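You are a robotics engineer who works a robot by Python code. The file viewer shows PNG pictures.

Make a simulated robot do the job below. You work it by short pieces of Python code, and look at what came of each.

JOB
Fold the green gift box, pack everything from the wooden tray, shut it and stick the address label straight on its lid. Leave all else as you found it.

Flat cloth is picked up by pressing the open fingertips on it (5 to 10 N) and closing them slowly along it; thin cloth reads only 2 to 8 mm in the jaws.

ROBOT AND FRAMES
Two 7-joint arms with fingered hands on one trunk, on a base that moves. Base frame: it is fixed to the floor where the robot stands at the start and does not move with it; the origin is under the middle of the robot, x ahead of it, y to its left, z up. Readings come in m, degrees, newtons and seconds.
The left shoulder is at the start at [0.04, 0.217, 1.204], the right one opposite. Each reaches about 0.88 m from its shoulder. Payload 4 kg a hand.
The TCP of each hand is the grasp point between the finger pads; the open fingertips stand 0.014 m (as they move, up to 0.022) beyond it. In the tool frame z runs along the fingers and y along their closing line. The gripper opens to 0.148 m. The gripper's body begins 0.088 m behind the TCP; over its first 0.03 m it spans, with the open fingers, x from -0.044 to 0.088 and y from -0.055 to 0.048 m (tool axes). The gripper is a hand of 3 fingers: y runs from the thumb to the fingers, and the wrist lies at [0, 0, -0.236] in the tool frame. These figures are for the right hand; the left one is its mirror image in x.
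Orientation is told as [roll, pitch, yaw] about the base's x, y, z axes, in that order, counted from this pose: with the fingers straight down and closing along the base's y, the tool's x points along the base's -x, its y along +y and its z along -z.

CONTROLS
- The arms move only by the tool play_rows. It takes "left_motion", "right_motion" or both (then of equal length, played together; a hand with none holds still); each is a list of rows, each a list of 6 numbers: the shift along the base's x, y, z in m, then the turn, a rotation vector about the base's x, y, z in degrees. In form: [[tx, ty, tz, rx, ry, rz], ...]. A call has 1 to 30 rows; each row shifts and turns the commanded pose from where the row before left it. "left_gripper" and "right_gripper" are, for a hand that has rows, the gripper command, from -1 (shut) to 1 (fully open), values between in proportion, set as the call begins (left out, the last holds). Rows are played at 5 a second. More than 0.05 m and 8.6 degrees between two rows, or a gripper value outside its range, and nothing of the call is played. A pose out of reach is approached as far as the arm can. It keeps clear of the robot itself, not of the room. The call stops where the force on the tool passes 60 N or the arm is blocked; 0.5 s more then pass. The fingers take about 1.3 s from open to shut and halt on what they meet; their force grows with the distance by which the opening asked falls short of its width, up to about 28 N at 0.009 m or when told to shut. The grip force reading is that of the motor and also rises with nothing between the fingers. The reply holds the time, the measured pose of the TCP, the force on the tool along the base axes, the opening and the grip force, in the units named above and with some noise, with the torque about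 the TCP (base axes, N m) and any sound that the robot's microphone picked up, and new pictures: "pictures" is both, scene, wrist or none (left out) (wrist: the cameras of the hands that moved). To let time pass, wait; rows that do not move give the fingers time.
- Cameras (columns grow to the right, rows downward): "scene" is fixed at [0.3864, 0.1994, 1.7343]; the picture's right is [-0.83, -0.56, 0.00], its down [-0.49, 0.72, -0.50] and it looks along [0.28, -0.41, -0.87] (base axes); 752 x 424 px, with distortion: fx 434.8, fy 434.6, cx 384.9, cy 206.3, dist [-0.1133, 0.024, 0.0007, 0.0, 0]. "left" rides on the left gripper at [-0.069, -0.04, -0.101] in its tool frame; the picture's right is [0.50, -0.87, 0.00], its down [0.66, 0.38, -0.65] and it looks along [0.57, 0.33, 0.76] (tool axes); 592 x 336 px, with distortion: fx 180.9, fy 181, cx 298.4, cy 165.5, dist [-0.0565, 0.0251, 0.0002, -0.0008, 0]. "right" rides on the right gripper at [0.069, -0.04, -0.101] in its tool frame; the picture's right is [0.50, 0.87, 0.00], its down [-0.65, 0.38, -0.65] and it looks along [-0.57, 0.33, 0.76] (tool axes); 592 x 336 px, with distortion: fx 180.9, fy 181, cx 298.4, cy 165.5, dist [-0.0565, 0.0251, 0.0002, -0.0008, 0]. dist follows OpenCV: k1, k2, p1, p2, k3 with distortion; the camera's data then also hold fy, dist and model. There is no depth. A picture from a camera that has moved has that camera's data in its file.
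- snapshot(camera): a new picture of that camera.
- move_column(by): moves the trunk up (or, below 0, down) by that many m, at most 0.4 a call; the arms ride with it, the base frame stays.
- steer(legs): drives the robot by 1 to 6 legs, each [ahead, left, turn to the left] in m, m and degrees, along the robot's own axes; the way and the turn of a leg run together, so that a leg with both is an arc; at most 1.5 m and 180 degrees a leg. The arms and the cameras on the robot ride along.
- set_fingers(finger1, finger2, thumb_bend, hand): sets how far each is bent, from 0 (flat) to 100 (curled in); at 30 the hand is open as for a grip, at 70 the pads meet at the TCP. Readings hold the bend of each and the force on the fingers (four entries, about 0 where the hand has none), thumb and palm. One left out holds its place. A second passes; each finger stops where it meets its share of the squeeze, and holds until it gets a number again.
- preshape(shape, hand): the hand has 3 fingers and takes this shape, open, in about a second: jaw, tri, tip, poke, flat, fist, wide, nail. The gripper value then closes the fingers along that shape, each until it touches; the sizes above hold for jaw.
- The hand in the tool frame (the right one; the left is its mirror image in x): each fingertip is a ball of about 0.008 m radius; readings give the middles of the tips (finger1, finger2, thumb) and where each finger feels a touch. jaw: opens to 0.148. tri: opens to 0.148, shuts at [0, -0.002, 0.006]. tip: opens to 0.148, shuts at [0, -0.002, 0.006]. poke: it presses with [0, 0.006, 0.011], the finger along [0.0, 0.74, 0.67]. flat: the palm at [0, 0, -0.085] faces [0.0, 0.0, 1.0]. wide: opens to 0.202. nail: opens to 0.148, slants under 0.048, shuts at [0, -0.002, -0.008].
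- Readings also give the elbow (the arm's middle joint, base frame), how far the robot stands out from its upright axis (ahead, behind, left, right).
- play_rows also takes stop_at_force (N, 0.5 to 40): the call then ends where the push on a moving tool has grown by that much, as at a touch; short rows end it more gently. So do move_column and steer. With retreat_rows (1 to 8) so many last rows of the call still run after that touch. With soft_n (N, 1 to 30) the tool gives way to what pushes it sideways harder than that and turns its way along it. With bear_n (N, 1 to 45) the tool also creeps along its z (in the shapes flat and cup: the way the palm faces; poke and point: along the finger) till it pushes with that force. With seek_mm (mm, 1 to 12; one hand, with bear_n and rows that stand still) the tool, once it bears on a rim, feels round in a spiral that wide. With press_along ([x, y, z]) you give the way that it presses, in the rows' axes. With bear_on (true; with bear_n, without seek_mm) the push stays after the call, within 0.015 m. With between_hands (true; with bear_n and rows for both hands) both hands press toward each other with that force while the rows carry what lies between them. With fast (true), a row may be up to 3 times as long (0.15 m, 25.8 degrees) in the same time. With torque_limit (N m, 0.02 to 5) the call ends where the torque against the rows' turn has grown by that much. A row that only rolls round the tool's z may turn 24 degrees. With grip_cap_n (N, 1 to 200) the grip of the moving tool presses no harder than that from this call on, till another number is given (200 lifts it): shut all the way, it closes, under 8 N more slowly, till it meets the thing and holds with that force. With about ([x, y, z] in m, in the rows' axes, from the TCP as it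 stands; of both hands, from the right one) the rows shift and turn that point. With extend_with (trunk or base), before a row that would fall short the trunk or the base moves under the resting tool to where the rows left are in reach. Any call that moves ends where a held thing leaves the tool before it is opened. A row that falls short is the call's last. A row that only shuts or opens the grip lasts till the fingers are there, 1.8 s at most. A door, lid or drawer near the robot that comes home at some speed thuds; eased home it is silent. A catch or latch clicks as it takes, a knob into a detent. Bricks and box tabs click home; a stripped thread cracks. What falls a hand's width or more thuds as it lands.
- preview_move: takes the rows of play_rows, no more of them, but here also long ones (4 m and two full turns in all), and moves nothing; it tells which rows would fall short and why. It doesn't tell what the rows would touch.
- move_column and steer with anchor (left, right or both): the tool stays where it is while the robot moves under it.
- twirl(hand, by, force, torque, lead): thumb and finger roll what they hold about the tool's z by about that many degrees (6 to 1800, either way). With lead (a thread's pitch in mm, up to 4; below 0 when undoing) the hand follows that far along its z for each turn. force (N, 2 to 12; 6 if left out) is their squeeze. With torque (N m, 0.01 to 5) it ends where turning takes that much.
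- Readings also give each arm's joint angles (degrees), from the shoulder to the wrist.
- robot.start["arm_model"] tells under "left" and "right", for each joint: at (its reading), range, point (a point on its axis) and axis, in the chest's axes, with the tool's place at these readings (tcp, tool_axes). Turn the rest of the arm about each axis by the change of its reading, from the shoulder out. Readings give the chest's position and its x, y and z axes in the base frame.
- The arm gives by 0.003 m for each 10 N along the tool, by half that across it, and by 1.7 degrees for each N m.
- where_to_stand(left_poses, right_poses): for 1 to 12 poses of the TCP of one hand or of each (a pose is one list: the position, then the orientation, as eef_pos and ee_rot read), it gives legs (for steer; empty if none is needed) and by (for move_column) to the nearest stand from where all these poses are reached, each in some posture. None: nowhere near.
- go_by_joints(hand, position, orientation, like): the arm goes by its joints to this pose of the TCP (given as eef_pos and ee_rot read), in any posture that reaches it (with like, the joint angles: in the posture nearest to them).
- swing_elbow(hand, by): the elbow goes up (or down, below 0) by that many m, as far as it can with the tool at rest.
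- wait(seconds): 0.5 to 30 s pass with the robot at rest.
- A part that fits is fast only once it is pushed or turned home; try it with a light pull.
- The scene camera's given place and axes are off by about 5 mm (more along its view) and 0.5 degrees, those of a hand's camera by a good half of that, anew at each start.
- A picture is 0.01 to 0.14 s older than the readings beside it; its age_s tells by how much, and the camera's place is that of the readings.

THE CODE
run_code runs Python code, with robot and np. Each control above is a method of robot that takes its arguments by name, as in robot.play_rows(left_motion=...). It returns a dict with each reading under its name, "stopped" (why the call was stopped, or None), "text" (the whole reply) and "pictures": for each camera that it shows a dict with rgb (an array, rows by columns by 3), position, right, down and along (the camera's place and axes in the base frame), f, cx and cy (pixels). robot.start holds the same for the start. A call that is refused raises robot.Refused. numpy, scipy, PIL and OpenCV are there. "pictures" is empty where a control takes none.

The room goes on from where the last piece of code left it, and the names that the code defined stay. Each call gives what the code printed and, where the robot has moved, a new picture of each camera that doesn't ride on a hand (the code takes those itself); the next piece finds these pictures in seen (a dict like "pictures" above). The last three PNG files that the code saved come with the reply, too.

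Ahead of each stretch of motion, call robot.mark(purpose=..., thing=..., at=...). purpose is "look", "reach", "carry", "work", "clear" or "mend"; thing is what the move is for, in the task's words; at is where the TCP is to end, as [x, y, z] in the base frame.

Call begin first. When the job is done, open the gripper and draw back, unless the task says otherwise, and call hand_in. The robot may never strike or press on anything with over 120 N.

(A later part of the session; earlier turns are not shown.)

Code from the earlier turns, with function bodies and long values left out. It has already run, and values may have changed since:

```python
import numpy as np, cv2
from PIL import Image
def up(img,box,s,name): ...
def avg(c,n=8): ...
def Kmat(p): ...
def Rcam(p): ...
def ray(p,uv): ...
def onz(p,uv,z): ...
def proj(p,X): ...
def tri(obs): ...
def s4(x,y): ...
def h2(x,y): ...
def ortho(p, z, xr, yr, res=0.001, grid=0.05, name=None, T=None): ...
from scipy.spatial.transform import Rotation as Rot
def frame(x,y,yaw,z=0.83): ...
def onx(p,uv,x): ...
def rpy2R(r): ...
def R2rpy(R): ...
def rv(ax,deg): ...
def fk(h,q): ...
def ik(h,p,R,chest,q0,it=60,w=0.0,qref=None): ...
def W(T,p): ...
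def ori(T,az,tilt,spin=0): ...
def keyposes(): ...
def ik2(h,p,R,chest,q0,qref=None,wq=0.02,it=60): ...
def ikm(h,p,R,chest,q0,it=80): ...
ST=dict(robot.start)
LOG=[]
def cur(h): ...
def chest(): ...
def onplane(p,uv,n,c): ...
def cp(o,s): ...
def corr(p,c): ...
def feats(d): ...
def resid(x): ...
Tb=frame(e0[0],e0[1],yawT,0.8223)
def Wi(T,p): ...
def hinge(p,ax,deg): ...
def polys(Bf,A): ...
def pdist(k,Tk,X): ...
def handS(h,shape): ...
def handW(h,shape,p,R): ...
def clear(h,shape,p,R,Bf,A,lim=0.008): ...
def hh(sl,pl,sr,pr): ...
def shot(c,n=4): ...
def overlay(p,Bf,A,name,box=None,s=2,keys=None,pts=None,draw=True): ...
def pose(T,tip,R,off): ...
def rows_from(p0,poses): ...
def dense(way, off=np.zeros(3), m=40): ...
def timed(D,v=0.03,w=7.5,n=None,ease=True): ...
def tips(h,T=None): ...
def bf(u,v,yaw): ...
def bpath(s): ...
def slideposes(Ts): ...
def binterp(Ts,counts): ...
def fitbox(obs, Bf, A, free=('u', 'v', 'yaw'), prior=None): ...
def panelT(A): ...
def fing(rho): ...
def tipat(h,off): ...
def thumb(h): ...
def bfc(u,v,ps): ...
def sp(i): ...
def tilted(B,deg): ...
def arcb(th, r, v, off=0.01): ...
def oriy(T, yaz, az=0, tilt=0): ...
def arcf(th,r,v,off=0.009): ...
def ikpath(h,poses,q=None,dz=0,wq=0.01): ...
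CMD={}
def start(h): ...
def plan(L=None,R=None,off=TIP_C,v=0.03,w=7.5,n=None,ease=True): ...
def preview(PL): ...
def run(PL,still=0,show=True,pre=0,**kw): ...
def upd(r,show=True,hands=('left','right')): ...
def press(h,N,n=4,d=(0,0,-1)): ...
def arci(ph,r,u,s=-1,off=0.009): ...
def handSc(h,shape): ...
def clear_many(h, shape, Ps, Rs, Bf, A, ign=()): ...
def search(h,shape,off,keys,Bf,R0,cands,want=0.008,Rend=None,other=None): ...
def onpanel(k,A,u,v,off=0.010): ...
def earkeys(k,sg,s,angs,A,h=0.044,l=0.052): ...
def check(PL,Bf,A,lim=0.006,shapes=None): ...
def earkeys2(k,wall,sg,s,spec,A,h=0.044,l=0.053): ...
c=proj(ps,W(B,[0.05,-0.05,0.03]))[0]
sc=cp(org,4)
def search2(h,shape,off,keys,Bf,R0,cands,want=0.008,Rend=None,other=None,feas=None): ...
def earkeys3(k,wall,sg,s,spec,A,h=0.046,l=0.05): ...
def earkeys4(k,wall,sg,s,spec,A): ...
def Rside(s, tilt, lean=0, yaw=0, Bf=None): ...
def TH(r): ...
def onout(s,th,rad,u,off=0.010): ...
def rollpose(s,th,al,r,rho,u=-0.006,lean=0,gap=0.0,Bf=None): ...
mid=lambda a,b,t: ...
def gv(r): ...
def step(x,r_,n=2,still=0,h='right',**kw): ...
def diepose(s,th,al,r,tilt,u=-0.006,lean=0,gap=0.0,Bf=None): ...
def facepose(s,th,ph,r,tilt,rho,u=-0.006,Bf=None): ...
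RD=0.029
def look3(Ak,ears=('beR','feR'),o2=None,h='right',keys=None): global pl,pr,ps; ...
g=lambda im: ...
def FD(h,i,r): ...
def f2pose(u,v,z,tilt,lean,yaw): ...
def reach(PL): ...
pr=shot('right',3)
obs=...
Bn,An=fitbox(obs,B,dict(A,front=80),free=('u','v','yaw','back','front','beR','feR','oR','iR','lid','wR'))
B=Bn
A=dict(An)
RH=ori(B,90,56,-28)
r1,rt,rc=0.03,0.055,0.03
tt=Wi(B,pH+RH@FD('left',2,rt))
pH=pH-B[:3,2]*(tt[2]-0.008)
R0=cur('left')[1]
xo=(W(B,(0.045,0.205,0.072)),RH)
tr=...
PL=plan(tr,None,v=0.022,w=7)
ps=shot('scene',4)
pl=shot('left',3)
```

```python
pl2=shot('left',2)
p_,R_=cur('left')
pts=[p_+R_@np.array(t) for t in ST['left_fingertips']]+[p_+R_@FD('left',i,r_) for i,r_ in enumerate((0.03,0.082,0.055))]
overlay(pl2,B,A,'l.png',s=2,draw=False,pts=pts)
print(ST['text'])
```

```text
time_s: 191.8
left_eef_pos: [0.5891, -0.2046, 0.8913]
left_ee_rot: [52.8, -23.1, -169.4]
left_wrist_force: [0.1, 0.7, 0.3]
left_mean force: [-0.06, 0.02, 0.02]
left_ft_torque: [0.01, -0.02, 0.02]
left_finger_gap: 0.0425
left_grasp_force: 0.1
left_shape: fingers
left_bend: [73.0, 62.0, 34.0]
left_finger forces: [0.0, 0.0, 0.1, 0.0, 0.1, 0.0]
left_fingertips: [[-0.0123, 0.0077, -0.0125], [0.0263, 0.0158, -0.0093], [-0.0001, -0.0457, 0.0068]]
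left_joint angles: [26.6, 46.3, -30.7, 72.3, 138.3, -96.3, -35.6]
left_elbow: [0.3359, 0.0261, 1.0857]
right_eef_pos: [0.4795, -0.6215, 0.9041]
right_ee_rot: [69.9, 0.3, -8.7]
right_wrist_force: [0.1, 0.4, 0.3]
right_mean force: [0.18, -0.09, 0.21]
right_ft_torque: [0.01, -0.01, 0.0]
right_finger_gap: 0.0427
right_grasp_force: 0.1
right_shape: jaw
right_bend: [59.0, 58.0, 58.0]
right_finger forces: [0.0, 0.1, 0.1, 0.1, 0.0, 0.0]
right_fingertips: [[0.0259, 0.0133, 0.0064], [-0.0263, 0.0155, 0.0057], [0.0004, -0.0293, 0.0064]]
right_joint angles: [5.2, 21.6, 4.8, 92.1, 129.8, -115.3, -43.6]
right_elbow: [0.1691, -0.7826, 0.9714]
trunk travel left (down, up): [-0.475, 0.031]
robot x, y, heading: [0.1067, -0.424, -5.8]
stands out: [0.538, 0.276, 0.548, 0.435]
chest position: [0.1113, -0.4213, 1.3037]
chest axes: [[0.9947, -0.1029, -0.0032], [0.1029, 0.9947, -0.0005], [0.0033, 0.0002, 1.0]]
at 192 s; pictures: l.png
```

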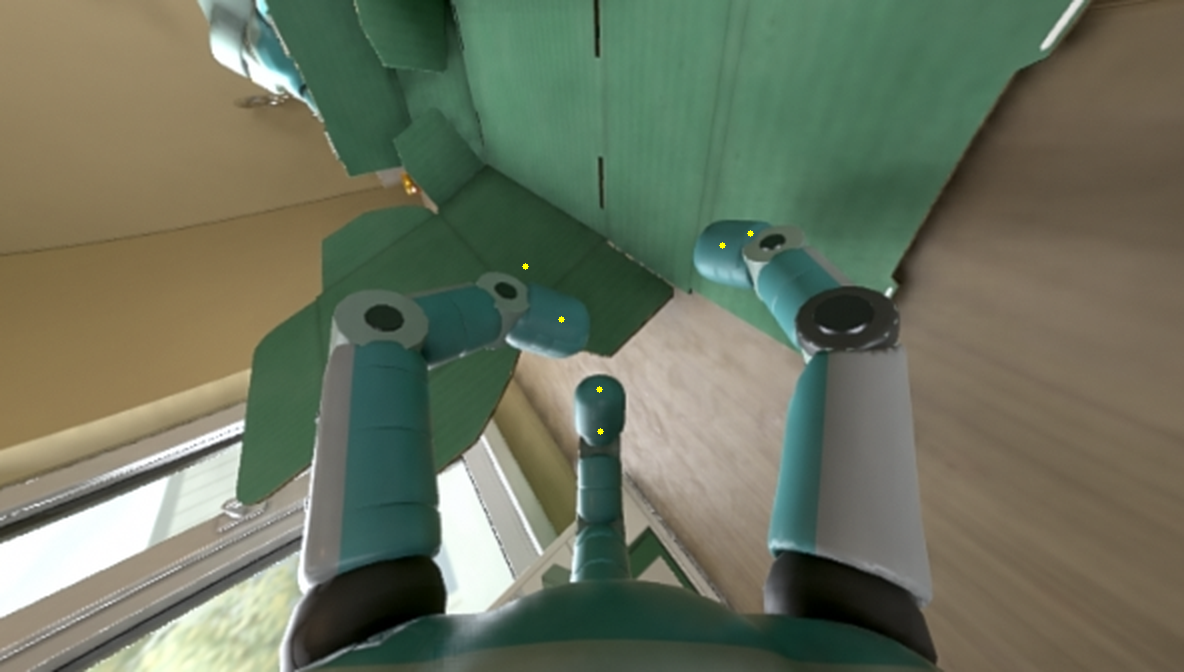

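```python
r=upd(robot.wait(seconds=0.7),False); print(ST['time_s'],ST['left_fingertips'],ST['left_bend'],ST['left_shape'])
```

```text
192.5 [[-0.0201, 0.0108, -0.0013], [0.0367, 0.0209, 0.0007], [0.0, -0.0481, 0.003]] [65.0, 52.0, 43.0] fingers
at 192 s; pictures: scene
```

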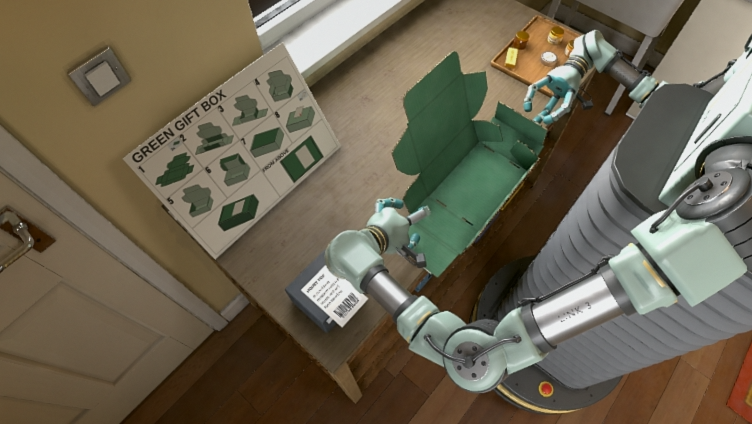

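```python
r=upd(robot.wait(seconds=1.6),False); print(ST['time_s'],ST['left_fingertips'],ST['left_bend'])
ft=np.array(ST['left_fingertips'])
if np.hypot(*ft[1,:2])>0.074:
    PL=plan([(W(B,(0.053,0.18,0.064)),RH),(pH+[0,0,0.006],RH)],None,v=0.014)
    r=run(PL); print(tips('left',B),ST['left_fingertips'])
    ps=shot('scene',4); pl=shot('left',3)
    overlay(ps,B,A,'s.png',box=(int(c[0]-190),int(c[1]-110),int(c[0]+110),int(c[1]+170)),s=3.5)
    overlay(pl,B,A,'l.png',s=2)
```

```text
194.1 [[-0.0278, 0.0157, 0.006], [0.066, 0.0377, 0.0068], [-0.0002, -0.0541, 0.006]] [57.0, 33.0, 45.0]
t 195.8 stopped: None
  left tbl [0.0859 0.238  0.0593] F [-0.6, -0.1, 0.2] gap 0.0606 ff [0.1, 0.0, 0.0, 0.0, 0.1, 0.0] q [ 26  41 -33  78 130 -89 -32]
  right tbl [ 0.0186 -0.1213  0.0802] F [-0.3, 0.2, -0.2] gap 0.0427 ff [0.0, 0.0, 0.0, 0.1, 0.0, 0.0] q [   5   22    5   92  130 -115  -44]
   err left [-1.8 -1.2  1.7] [ 0.   0.1 -0.4]
[[0.0335 0.1195 0.0783]
 [0.133  0.1318 0.059 ]
 [0.0252 0.1612 0.0164]] [[-0.0278, 0.0157, 0.006], [0.0709, 0.042, 0.0059], [-0.0002, -0.0541, 0.006]]
at 196 s; pictures: scene, s.png, l.png
```

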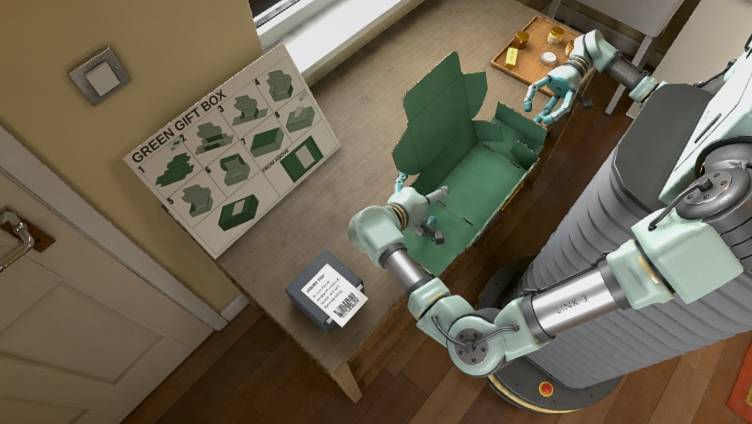

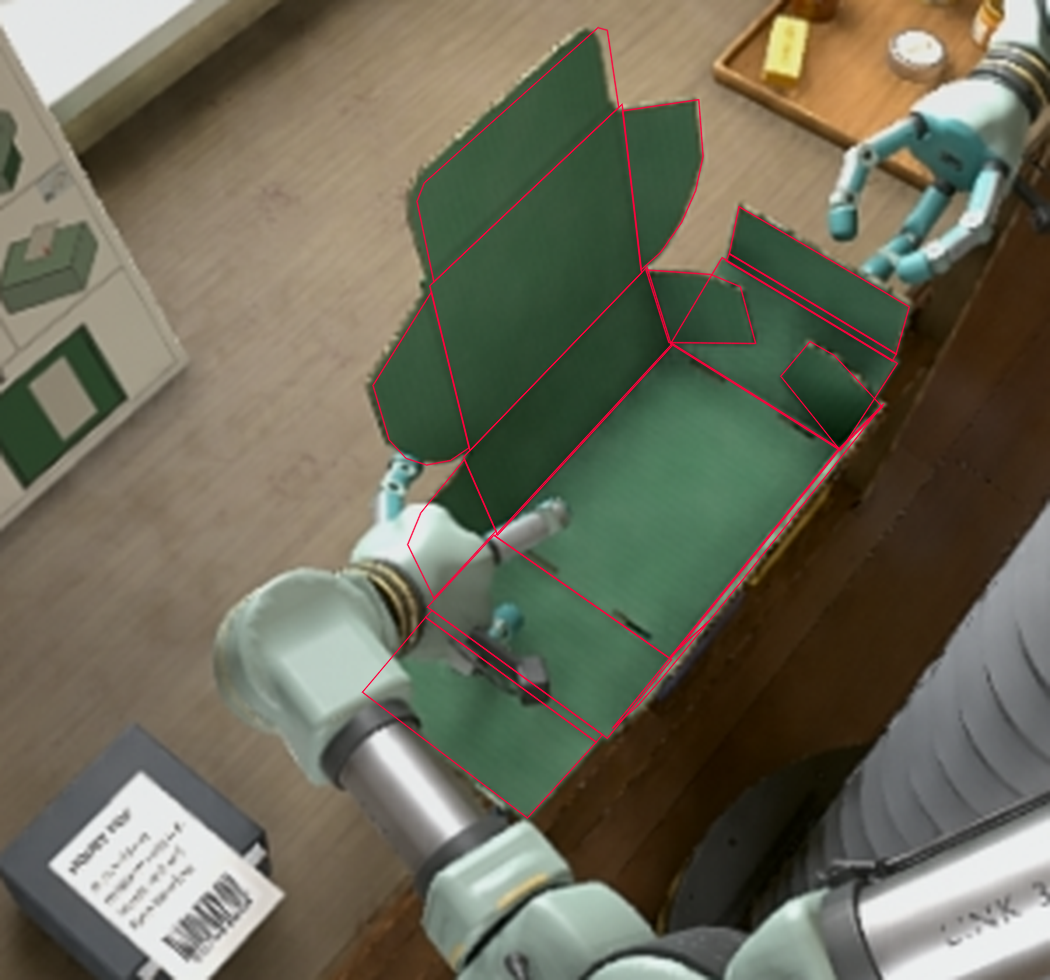

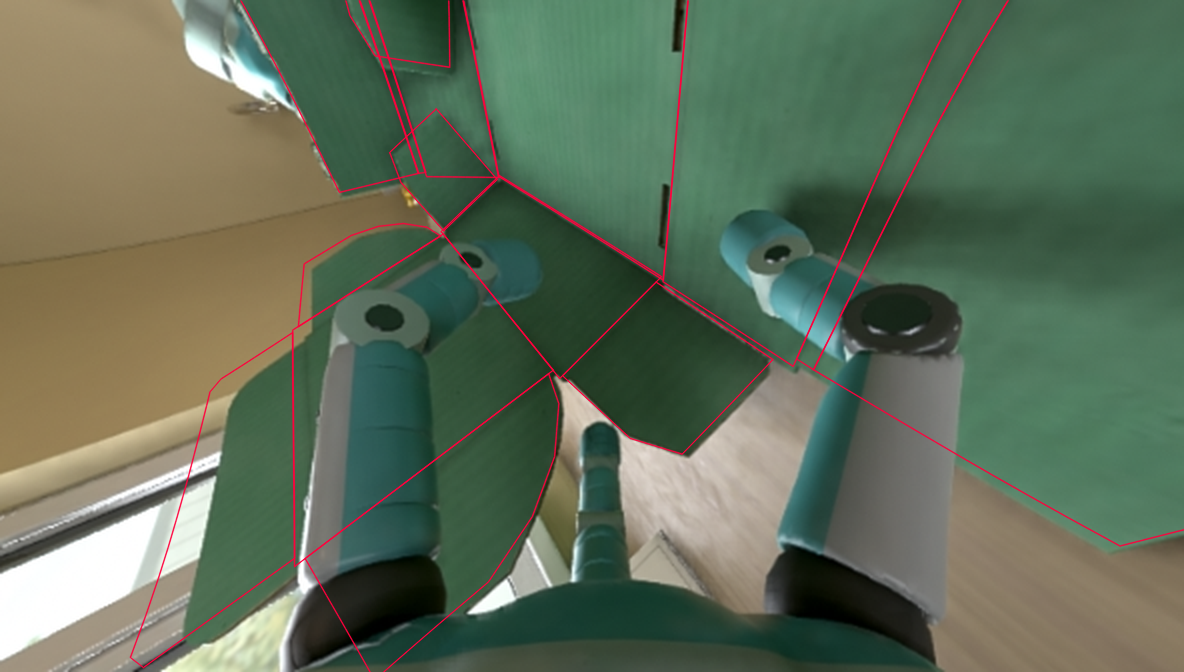

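```python
robot.mark(purpose='work',thing='back wall of the green gift box',at=pH.tolist())
r=run(plan([(pH-[0,0,0.0005],RH)],None,v=0.005,n=2),show=False)
r=press('left',11,n=4)
print(tips('left',B),ST['left_fingertips'],ST['left_bend'])
p_,R_=cur('left')
for rr in (0.026,0.03,0.034,0.038): print(rr,Wi(B,p_+R_@FD('left',1,rr)).round(4),[c_ for c_ in clear('left',[0.03,rr,0.055],p_,R_,B,dict(A,back=89),0.008) if 'f2' in c_[2]])
```

```text
t 198.2 stopped: None
  left tbl [0.0894 0.24   0.0505] F [-1.5, 1.3, 16.6] gap 0.0597 ff [0.0, 0.1, 0.0, 0.0, 16.4, 0.1] q [ 27  40 -33  75 130 -90 -32]
  > left_mean force: [-1.84, 1.12, 8.94]
  > left_touch: [-, -, [0.0049, -0.0574, 0.0139]]
  > right_mean force: [0.11, -0.04, 0.21]
[[0.0374 0.1212 0.0696]
 [0.1366 0.1347 0.0493]
 [0.029  0.1618 0.0088]] [[-0.0278, 0.0157, 0.006], [0.0709, 0.042, 0.0059], [-0.0001, -0.0524, 0.0066]] [57.0, 30.0, 44.0]
0.026 [0.0802 0.136  0.0475] [(-4, 'beL', 'f2tip'), (-3, 'beL', 'f23'), (2, 'beL', 'f22')]
0.03 [0.0842 0.1359 0.0476] [(0, 'beL', 'f2tip'), (1, 'beL', 'f23'), (5, 'beL', 'f22')]
0.034 [0.0882 0.1359 0.0477] [(4, 'beL', 'f2tip'), (5, 'beL', 'f23'), (8, 'beL', 'f22')]
0.038 [0.0922 0.1358 0.0477] []
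at 198 s; pictures: scene
```

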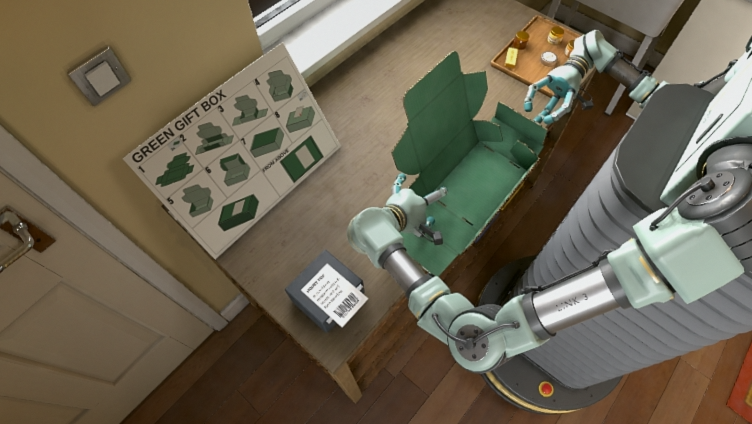

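```python
r=upd(robot.set_fingers(finger2=58,hand='left'),False); print(ST['time_s'],ST['left_bend'],ST['left_finger forces'])
r=upd(robot.wait(seconds=1.5)); print(ST['time_s'],ST['left_bend'],ST['left_fingertips']); print(tips('left',B))
ps=shot('scene',4); pl=shot('left',3)
Ak=dict(A,back=88)
overlay(ps,B,Ak,'s.png',box=(int(c[0]-190),int(c[1]-110),int(c[0]+110),int(c[1]+170)),s=3.5)
overlay(pl,B,Ak,'l.png',s=2)
```

```text
199.7 [57.0, 56.0, 44.0] [0.1, 1.4, 0.0, 0.0, 17.2, 0.1]
t 201.2 stopped: None
  left tbl [0.09   0.2384 0.0519] F [1.0, -0.7, 16.3] gap 0.0609 ff [0.0, 1.5, 0.0, 0.1, 16.9, 0.0] q [ 27  40 -33  75 130 -90 -32]
  right tbl [ 0.0182 -0.1238  0.0794] F [0.4, -0.3, -0.3] gap 0.0427 ff [0.0, 0.0, 0.0, 0.0, 0.0, 0.1] q [   5   22    5   92  130 -115  -44]
  > left_mean force: [0.29, -0.73, 15.99]
  > left_touch: [-, [0.0217, 0.0128, 0.0101], [0.005, -0.0577, 0.014]]
  > right_mean force: [-0.16, 0.04, 0.15]
201.2 [57.0, 56.0, 44.0] [[-0.0278, 0.0157, 0.006], [0.0278, 0.0148, 0.0104], [-0.0001, -0.0535, 0.006]]
[[0.0381 0.1195 0.071 ]
 [0.0864 0.1313 0.0457]
 [0.0291 0.1611 0.0098]]
at 201 s; pictures: scene, s.png, l.png
```

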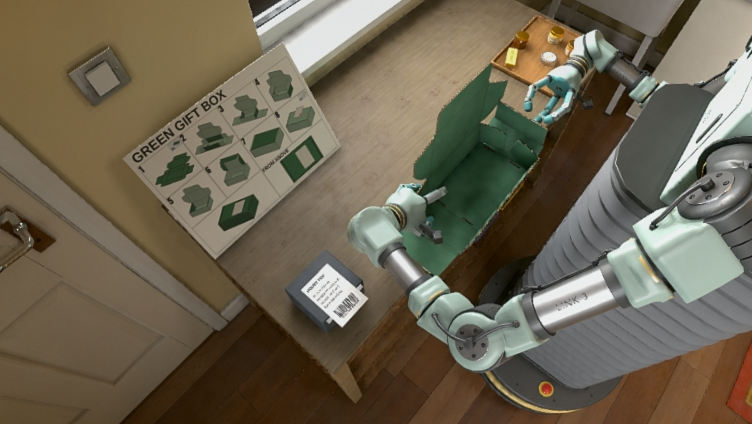

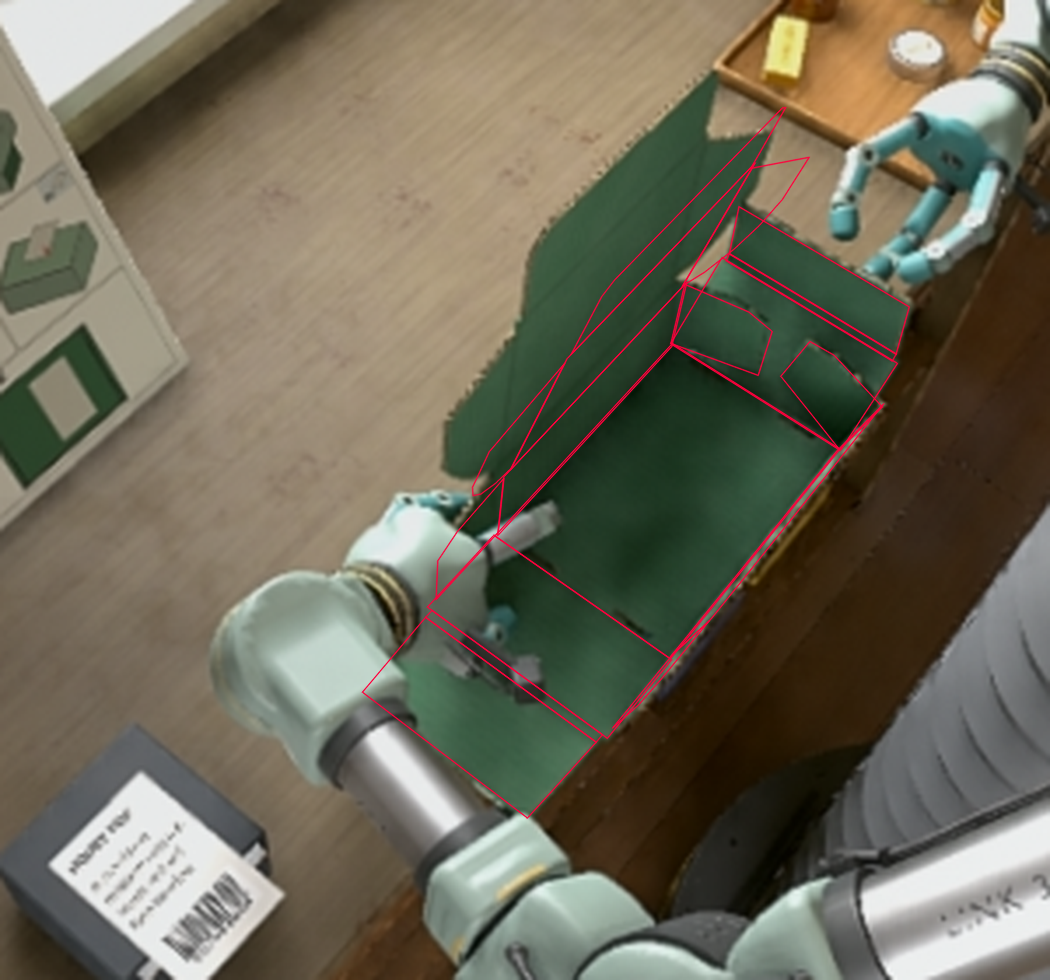

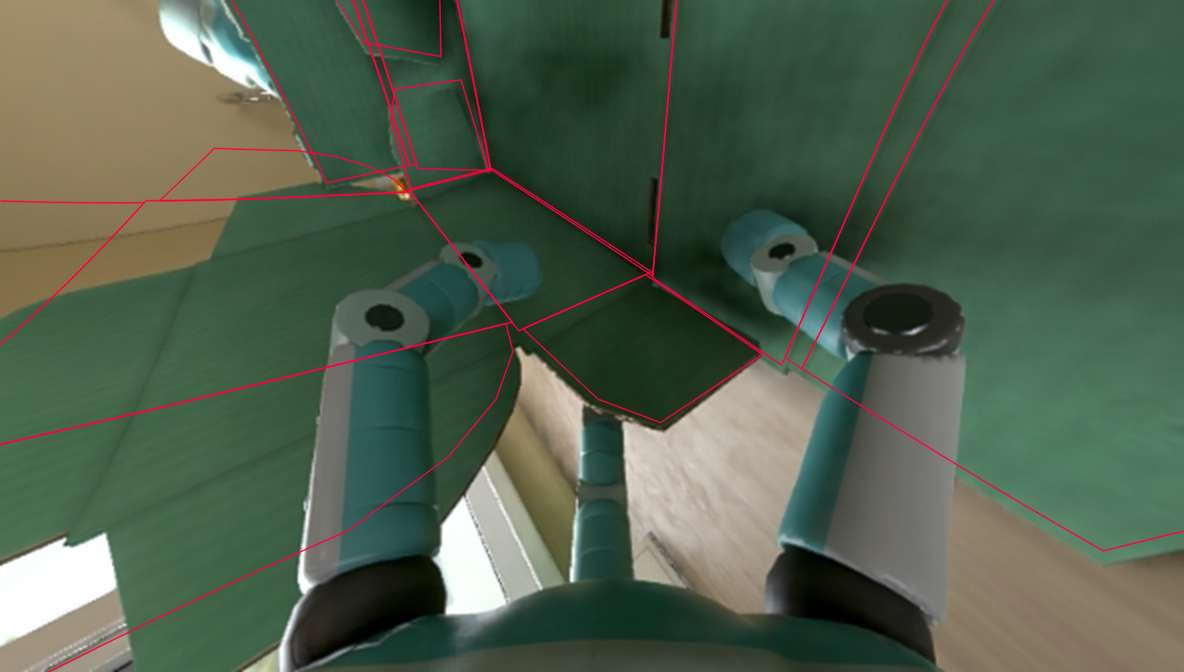

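```python
r=upd(robot.set_fingers(finger2=62,hand='left'),False); print(ST['time_s'],ST['left_bend'],ST['left_finger forces']); print(tips('left',B))
ps=shot('scene',4); pl=shot('left',3); pr=shot('right',3)
Ak=dict(A,back=87,beL=8)
overlay(ps,B,Ak,'s.png',box=(int(c[0]-190),int(c[1]-110),int(c[0]+110),int(c[1]+170)),s=3.5)
Image.fromarray(g(overlay(pl,B,Ak,None,s=2))).save('l.png')
```

```text
202.6 [57.0, 60.0, 46.0] [0.1, 2.3, 0.0, 0.0, 9.3, 0.0]
[[0.0398 0.1212 0.0682]
 [0.0815 0.135  0.0463]
 [0.0328 0.1613 0.0101]]
at 203 s; pictures: scene, s.png, l.png
```

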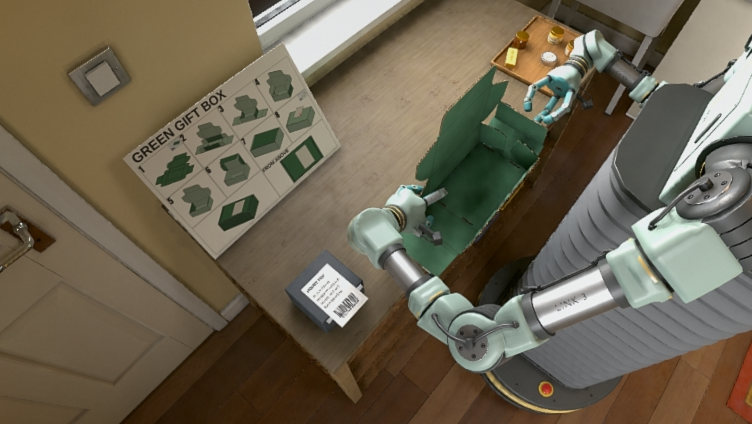

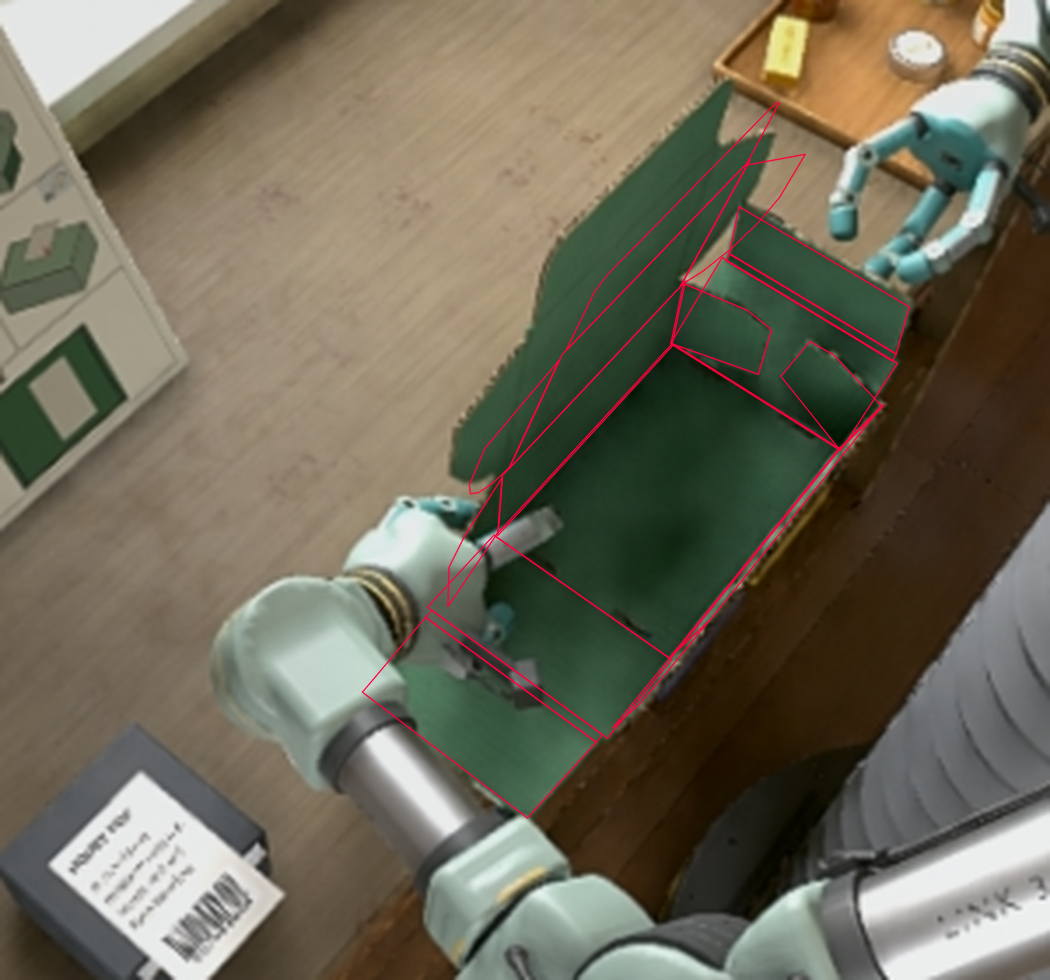

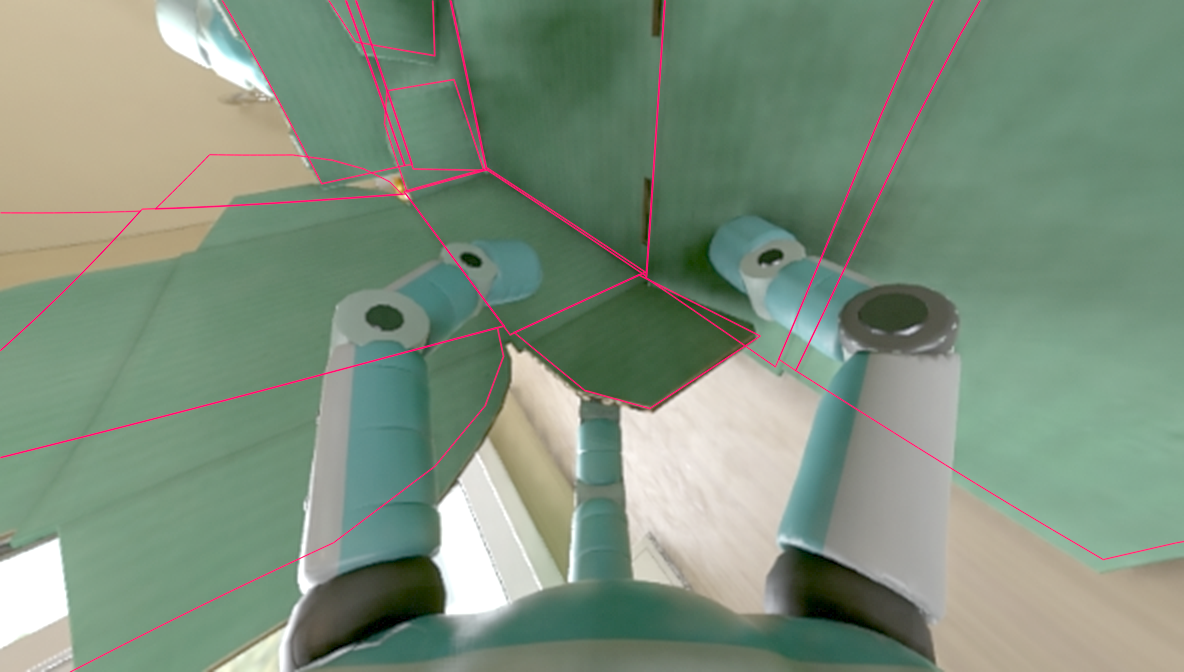

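```python
CMD.pop('left',None)
r=press('left',13,n=3)
A.update(back=83,lid=11,beL=8)
AP=[]
for th,ph,tilt,rho in [(42,57,70,0.023),(52,64,70,0.021),(62,67,70,0.020),(71,63,69,0.019),(79,58,66,0.019)]:
    x,Aq=facepose(-1,th,ph,RD,tilt,rho,u=-0.008); AP.append(x)
DI=[]
for th,al,rho,lean in [(86,36,0.019,0),(86,20,0.0195,1),(85,5,0.020,3),(85,-12,0.021,5),(86,-30,0.023,7),(87,-45,0.028,8),(88,-58,0.037,9),(89,-66,0.048,9)]:
    x,Aq,inf=rollpose(-1,th,al,RD,rho,u=-0.008,lean=lean); DI.append((x,Aq))
    print(al,inf,Wi(B,x[0]).round(4),'f1',Wi(B,x[0]+x[1]@FD('right',0,RD)).round(4),[c_ for c_ in clear('right',RD,*x,B,dict(A,**Aq,beR=90,feR=90),0.008) if c_[1] in('wR','lid','tuck','sR','back','front')])
print(reach(plan(None,AP+[d[0] for d in DI],v=0.02)))
```

```text
t 203.3 stopped: None
  left tbl [0.0911 0.2394 0.0483] F [4.3, -2.7, 11.7] gap 0.0582 ff [0.0, 2.3, 0.0, 0.0, 13.4, 0.0] q [ 26  40 -33  75 130 -89 -33]
  > left_mean force: [3.23, -1.29, 11.38]
  > left_touch: [-, [0.016, 0.0093, 0.0076], [0.0049, -0.056, 0.0136]]
  > right_mean force: [-0.19, 0.11, 0.19]
36 (np.float64(0.061), 61, [-0.0, -0.0]) [-0.008  -0.1151  0.0879] f1 [-0.0331 -0.1028  0.0977] [(7, 'sR', 'thtip')]
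20 (np.float64(0.062), 51, [0.0, -0.0]) [-0.0085 -0.1105  0.0867] f1 [-0.0337 -0.0968  0.0939] [(6, 'sR', 'thtip'), (8, 'sR', 'th3')]
5 (np.float64(0.062), 44, [0.0, -0.0]) [-0.0093 -0.1081  0.0845] f1 [-0.0346 -0.0935  0.0888] [(6, 'sR', 'thtip'), (7, 'sR', 'th3')]
-12 (np.float64(0.061), 35, [0.0, -0.0]) [-0.0099 -0.1048  0.0805] f1 [-0.0352 -0.0895  0.0818] [(6, 'sR', 'th3'), (7, 'sR', 'thtip')]
-30 (np.float64(0.057), 29, [-0.0, 0.0]) [-0.0103 -0.1011  0.0742] f1 [-0.0355 -0.0855  0.0729] []
-45 (np.float64(0.051), 22, [-0.0, -0.0]) [-0.0103 -0.0977  0.0659] f1 [-0.0352 -0.082   0.0624] []
-58 (np.float64(0.042), 16, [0.0, 0.0]) [-0.0102 -0.095   0.054 ] f1 [-0.0347 -0.0794  0.0484] []
-66 (np.float64(0.032), 11, [-0.0, 0.0]) [-0.0098 -0.0928  0.0415] f1 [-0.034  -0.0774  0.0344] []
True
at 203 s; pictures: scene
```

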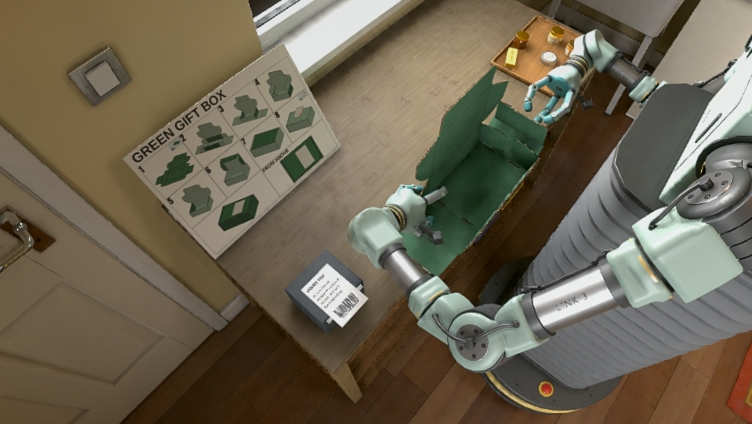

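```python
robot.mark(purpose='work',thing='right side wall of the green gift box',at=DI[2][0][0].tolist())
r=run(plan(None,[AP[0]],v=0.012),show=False)
PL=plan(None,AP[1:]+[d[0] for d in DI[:3]],v=0.007,w=4.5)
r=run(PL,stop_at_force=18)
print(tips('right',B))
look3(dict(A,**DI[2][1],beR=92,feR=92),keys=['oR','iR','feR','beR'])
```

```text
t 210.0 stopped: None
  left tbl [0.0899 0.2398 0.0475] F [2.7, -1.2, 12.9] gap 0.0574 ff [0.0, 1.6, 0.0, 0.0, 13.2, 0.0] q [ 27  40 -33  75 130 -89 -33]
  right tbl [ 0.0267 -0.0101  0.0866] F [-0.5, -1.7, 5.6] gap 0.0417 ff [5.5, 0.1, 0.1, 0.0, 0.0, 0.0] q [  13   15  -16  112   99 -118  -16]
  > left_touch: [-, [0.0113, 0.0082, 0.0058], [0.0053, -0.0539, 0.0146]]
  > right_touch: [[0.0244, 0.0116, 0.015], -, -]
   err right [-0.2 -0.3  2.1] [ 0.2 -0.1  0.4]
[[-0.0335 -0.0927  0.092 ]
 [ 0.015  -0.0928  0.0934]
 [-0.0084 -0.1252  0.0617]]
crop (415, 89)
at 210 s; pictures: scene, s.png, r.png, l.png
```

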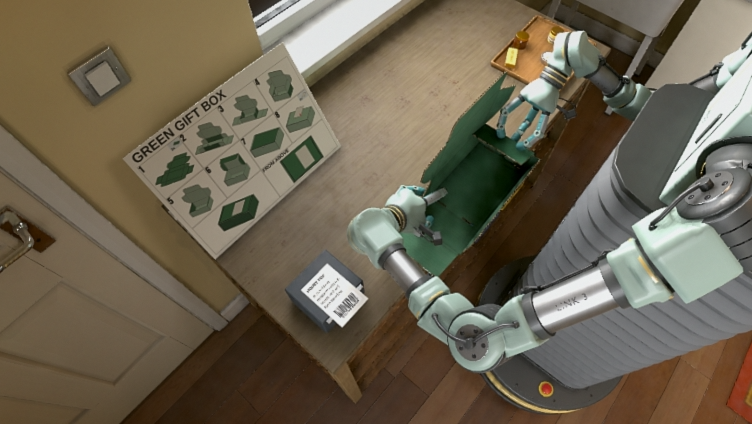

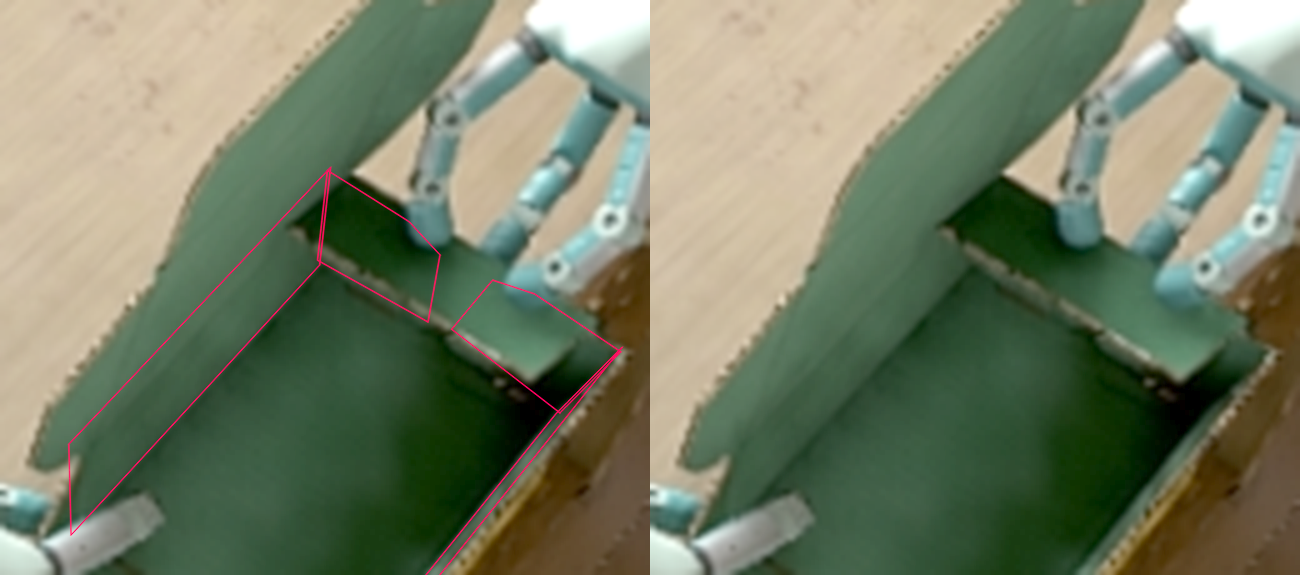

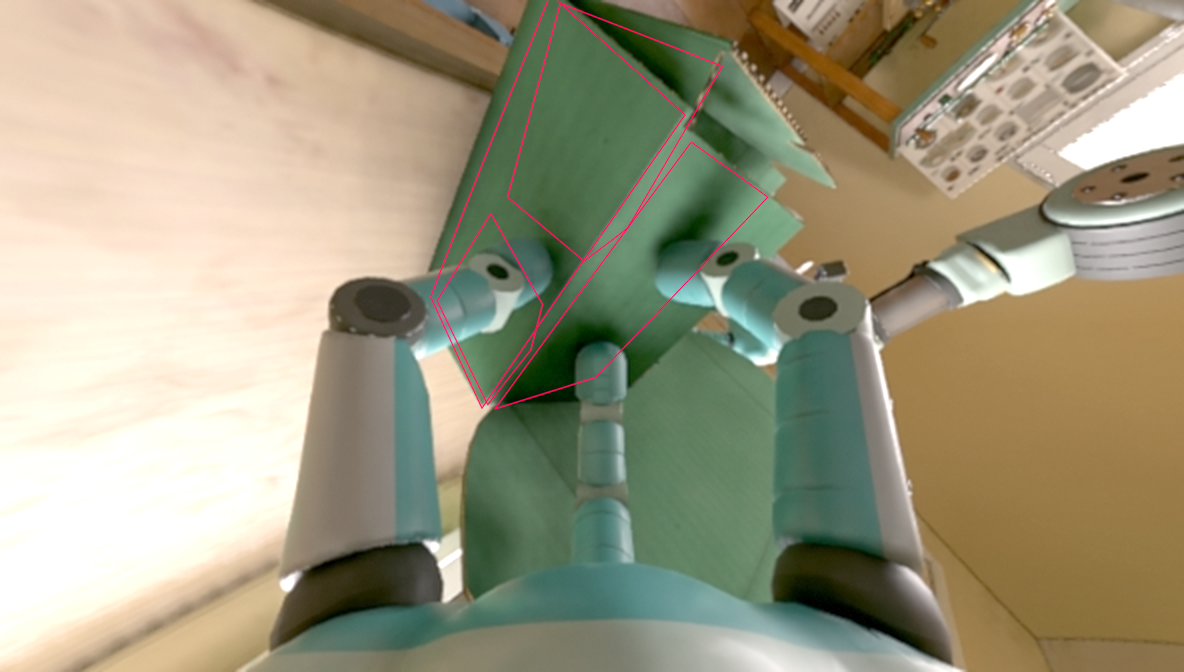

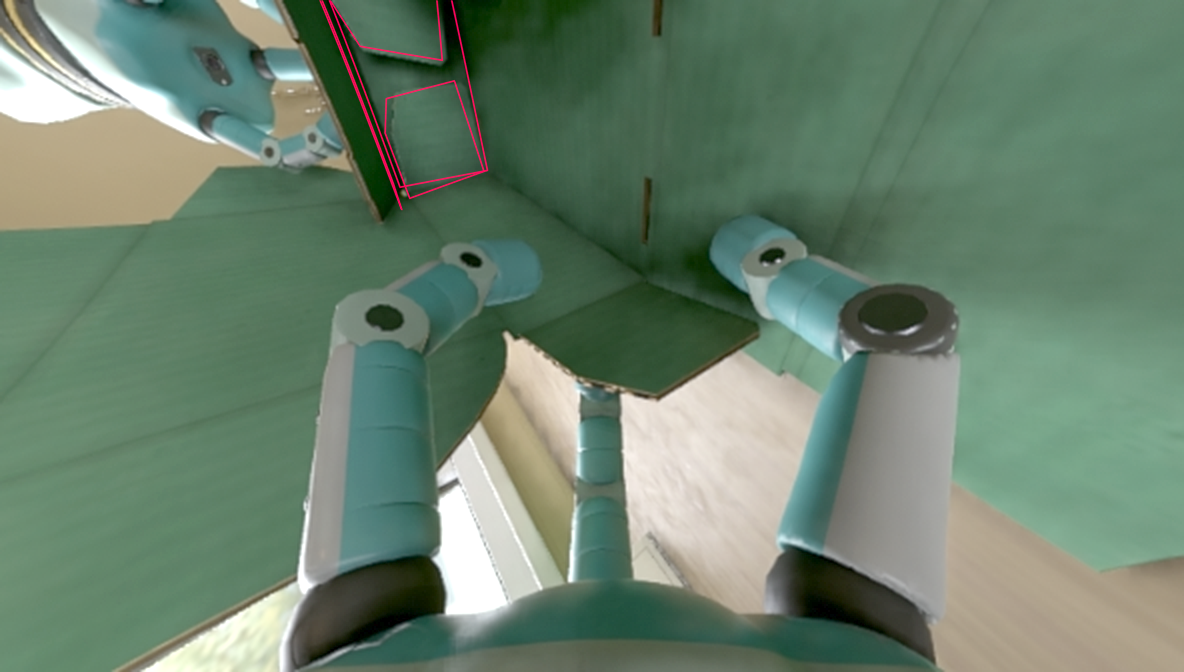

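```python
sh=lambda x,dv,dz=0:(x[0]+B[:3,1]*dv+B[:3,2]*dz,x[1])
robot.mark(purpose='work',thing='right inner wall of the green gift box',at=DI[-1][0][0].tolist())
CMD['right']=PL['right'][-1]
PL=plan(None,[sh(DI[3][0],-0.001,-0.001),sh(DI[4][0],-0.001,-0.001),sh(DI[5][0],-0.001,-0.001)],v=0.005,w=4)
r=run(PL,stop_at_force=18)
print(tips('right',B))
look3(dict(A,**DI[5][1],beR=92,feR=92,back=87),keys=['oR','iR','feR','beR'])
```

```text
t 211.8 stopped: stopped in row 6 (right hand): the force on the tool changed by as much as was asked; the commanded pose now lies on the row's line, as far along as the tool got
  left tbl [0.0933 0.2382 0.0514] F [1.4, -2.6, 7.9] gap 0.0611 ff [0.0, 1.3, 0.1, 0.1, 7.9, 0.0] q [ 27  40 -33  75 130 -89 -33]
  right tbl [ 0.0272 -0.0055  0.0874] F [1.2, -0.3, 9.0] gap 0.0403 ff [9.9, 0.1, 0.0, 0.0, 0.0, 0.0] q [  18   15  -25  117   92 -124   -3]
  > left_touch: [-, [0.0102, 0.0069, 0.0049], [0.0052, -0.0593, 0.0136]]
  > right_touch: [[0.0277, 0.0074, 0.0158], -, -]
  > stopped in row 6 (right hand): the force on the tool changed by as much as was asked; the commanded pose now lies on the row's line, as far along as the tool got
   err right [ 1.3 -5.1 22.4] [10.   1.5  1.2]
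[[-0.0346 -0.089   0.0862]
 [ 0.0156 -0.0875  0.092 ]
 [-0.0073 -0.1253  0.0665]]
crop (415, 89)
at 213 s; pictures: scene, s.png, r.png, l.png
```

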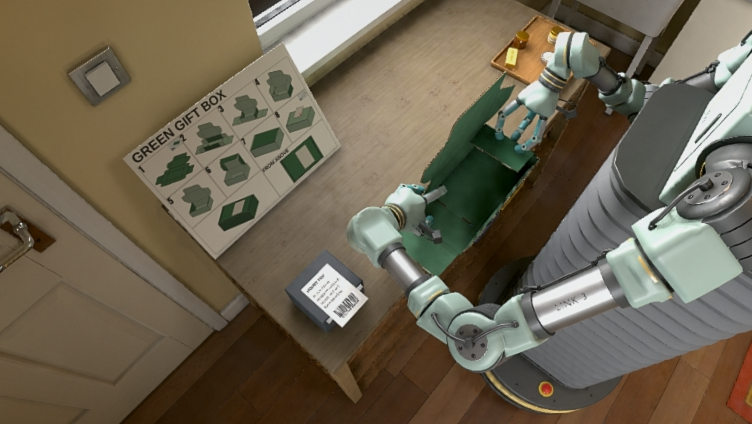

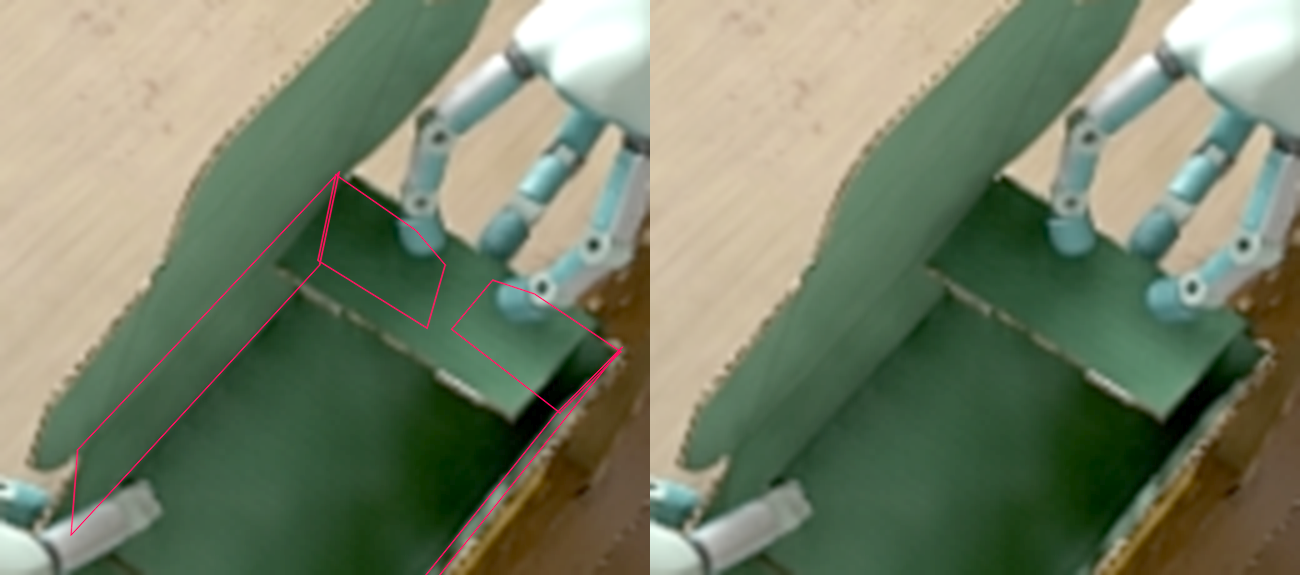

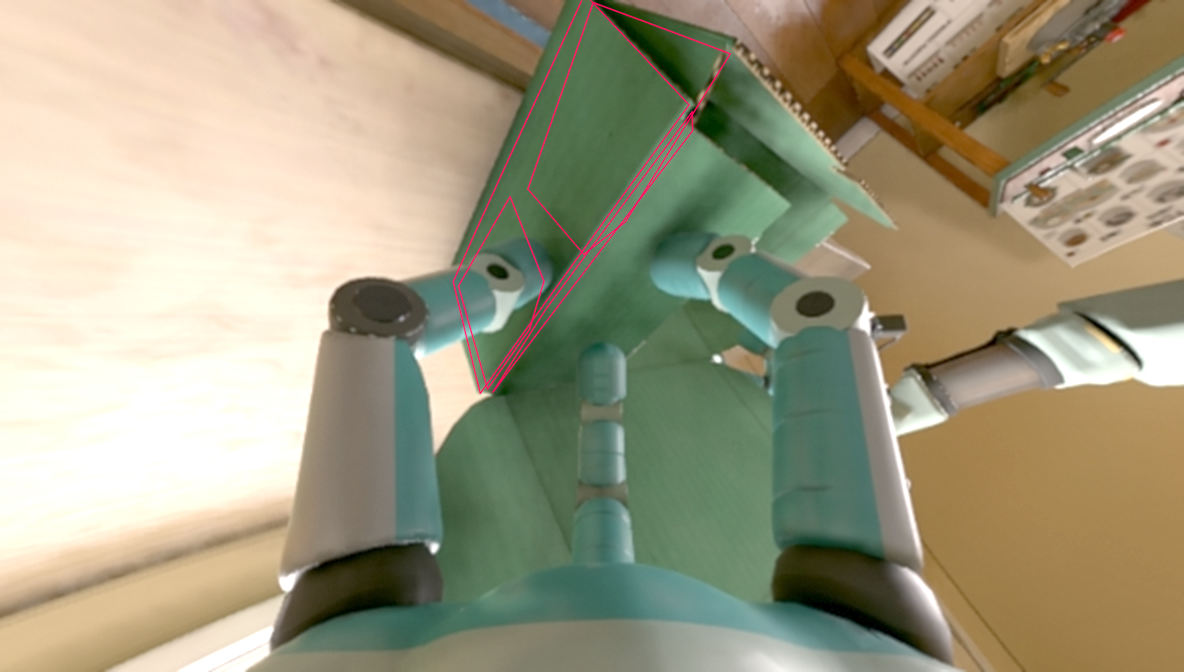

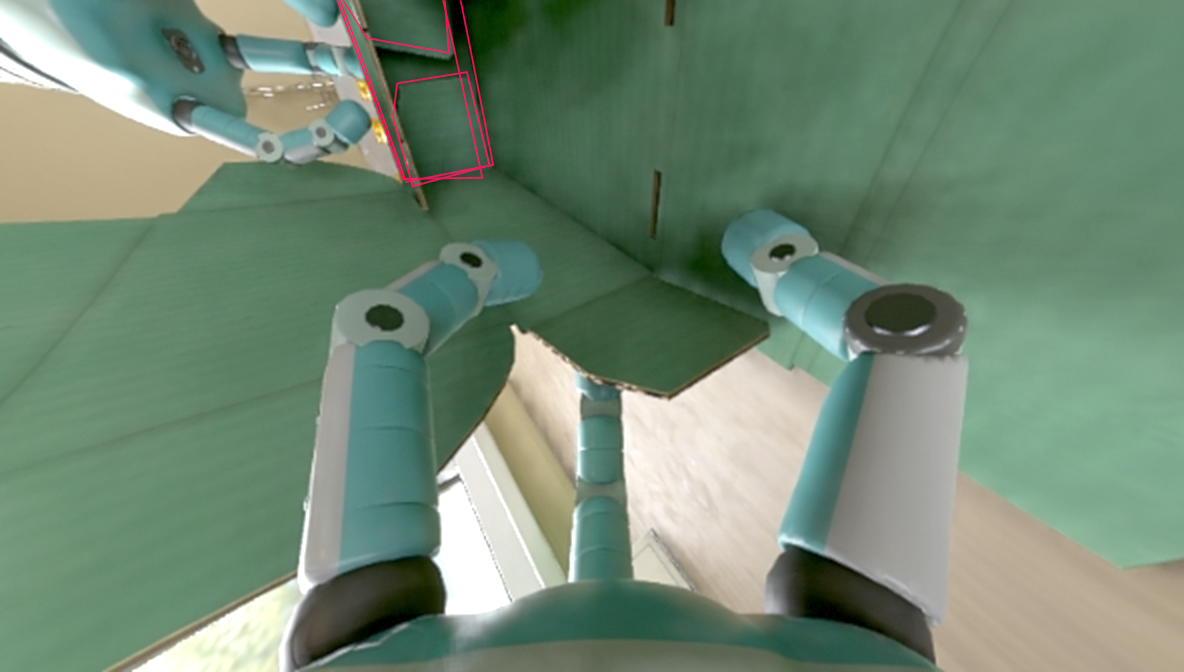

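```python
pr=shot('right',8); pl=shot('left',8); ps=shot('scene',8)
Ak=dict(A,oR=88,iR=92,beR=92,feR=92,back=87)
Image.fromarray(g(overlay(pr,B,Ak,None,box=(290,0,420,130),s=8,draw=False))).save('r.png')
Image.fromarray(g(overlay(pl,B,Ak,None,box=(150,0,270,120),s=8,draw=False))).save('l.png')
Image.fromarray(g(overlay(pr,B,Ak,None,box=(200,0,460,230),s=4,keys=['oR','sR','iR','feR','front']))).save('r2.png')
for r_ in LOG[-2:]: print(r_['time_s'],r_['right_wrist_force'],r_['right_finger forces'],r_.get('right_mean force'))
```

```text
210.0 [-0.5, -1.7, 5.6] [5.5, 0.1, 0.1, 0.0, 0.0, 0.0] None
211.8 [1.2, -0.3, 9.0] [9.9, 0.1, 0.0, 0.0, 0.0, 0.0] None
at 213 s; pictures: r.png, l.png, r2.png
```

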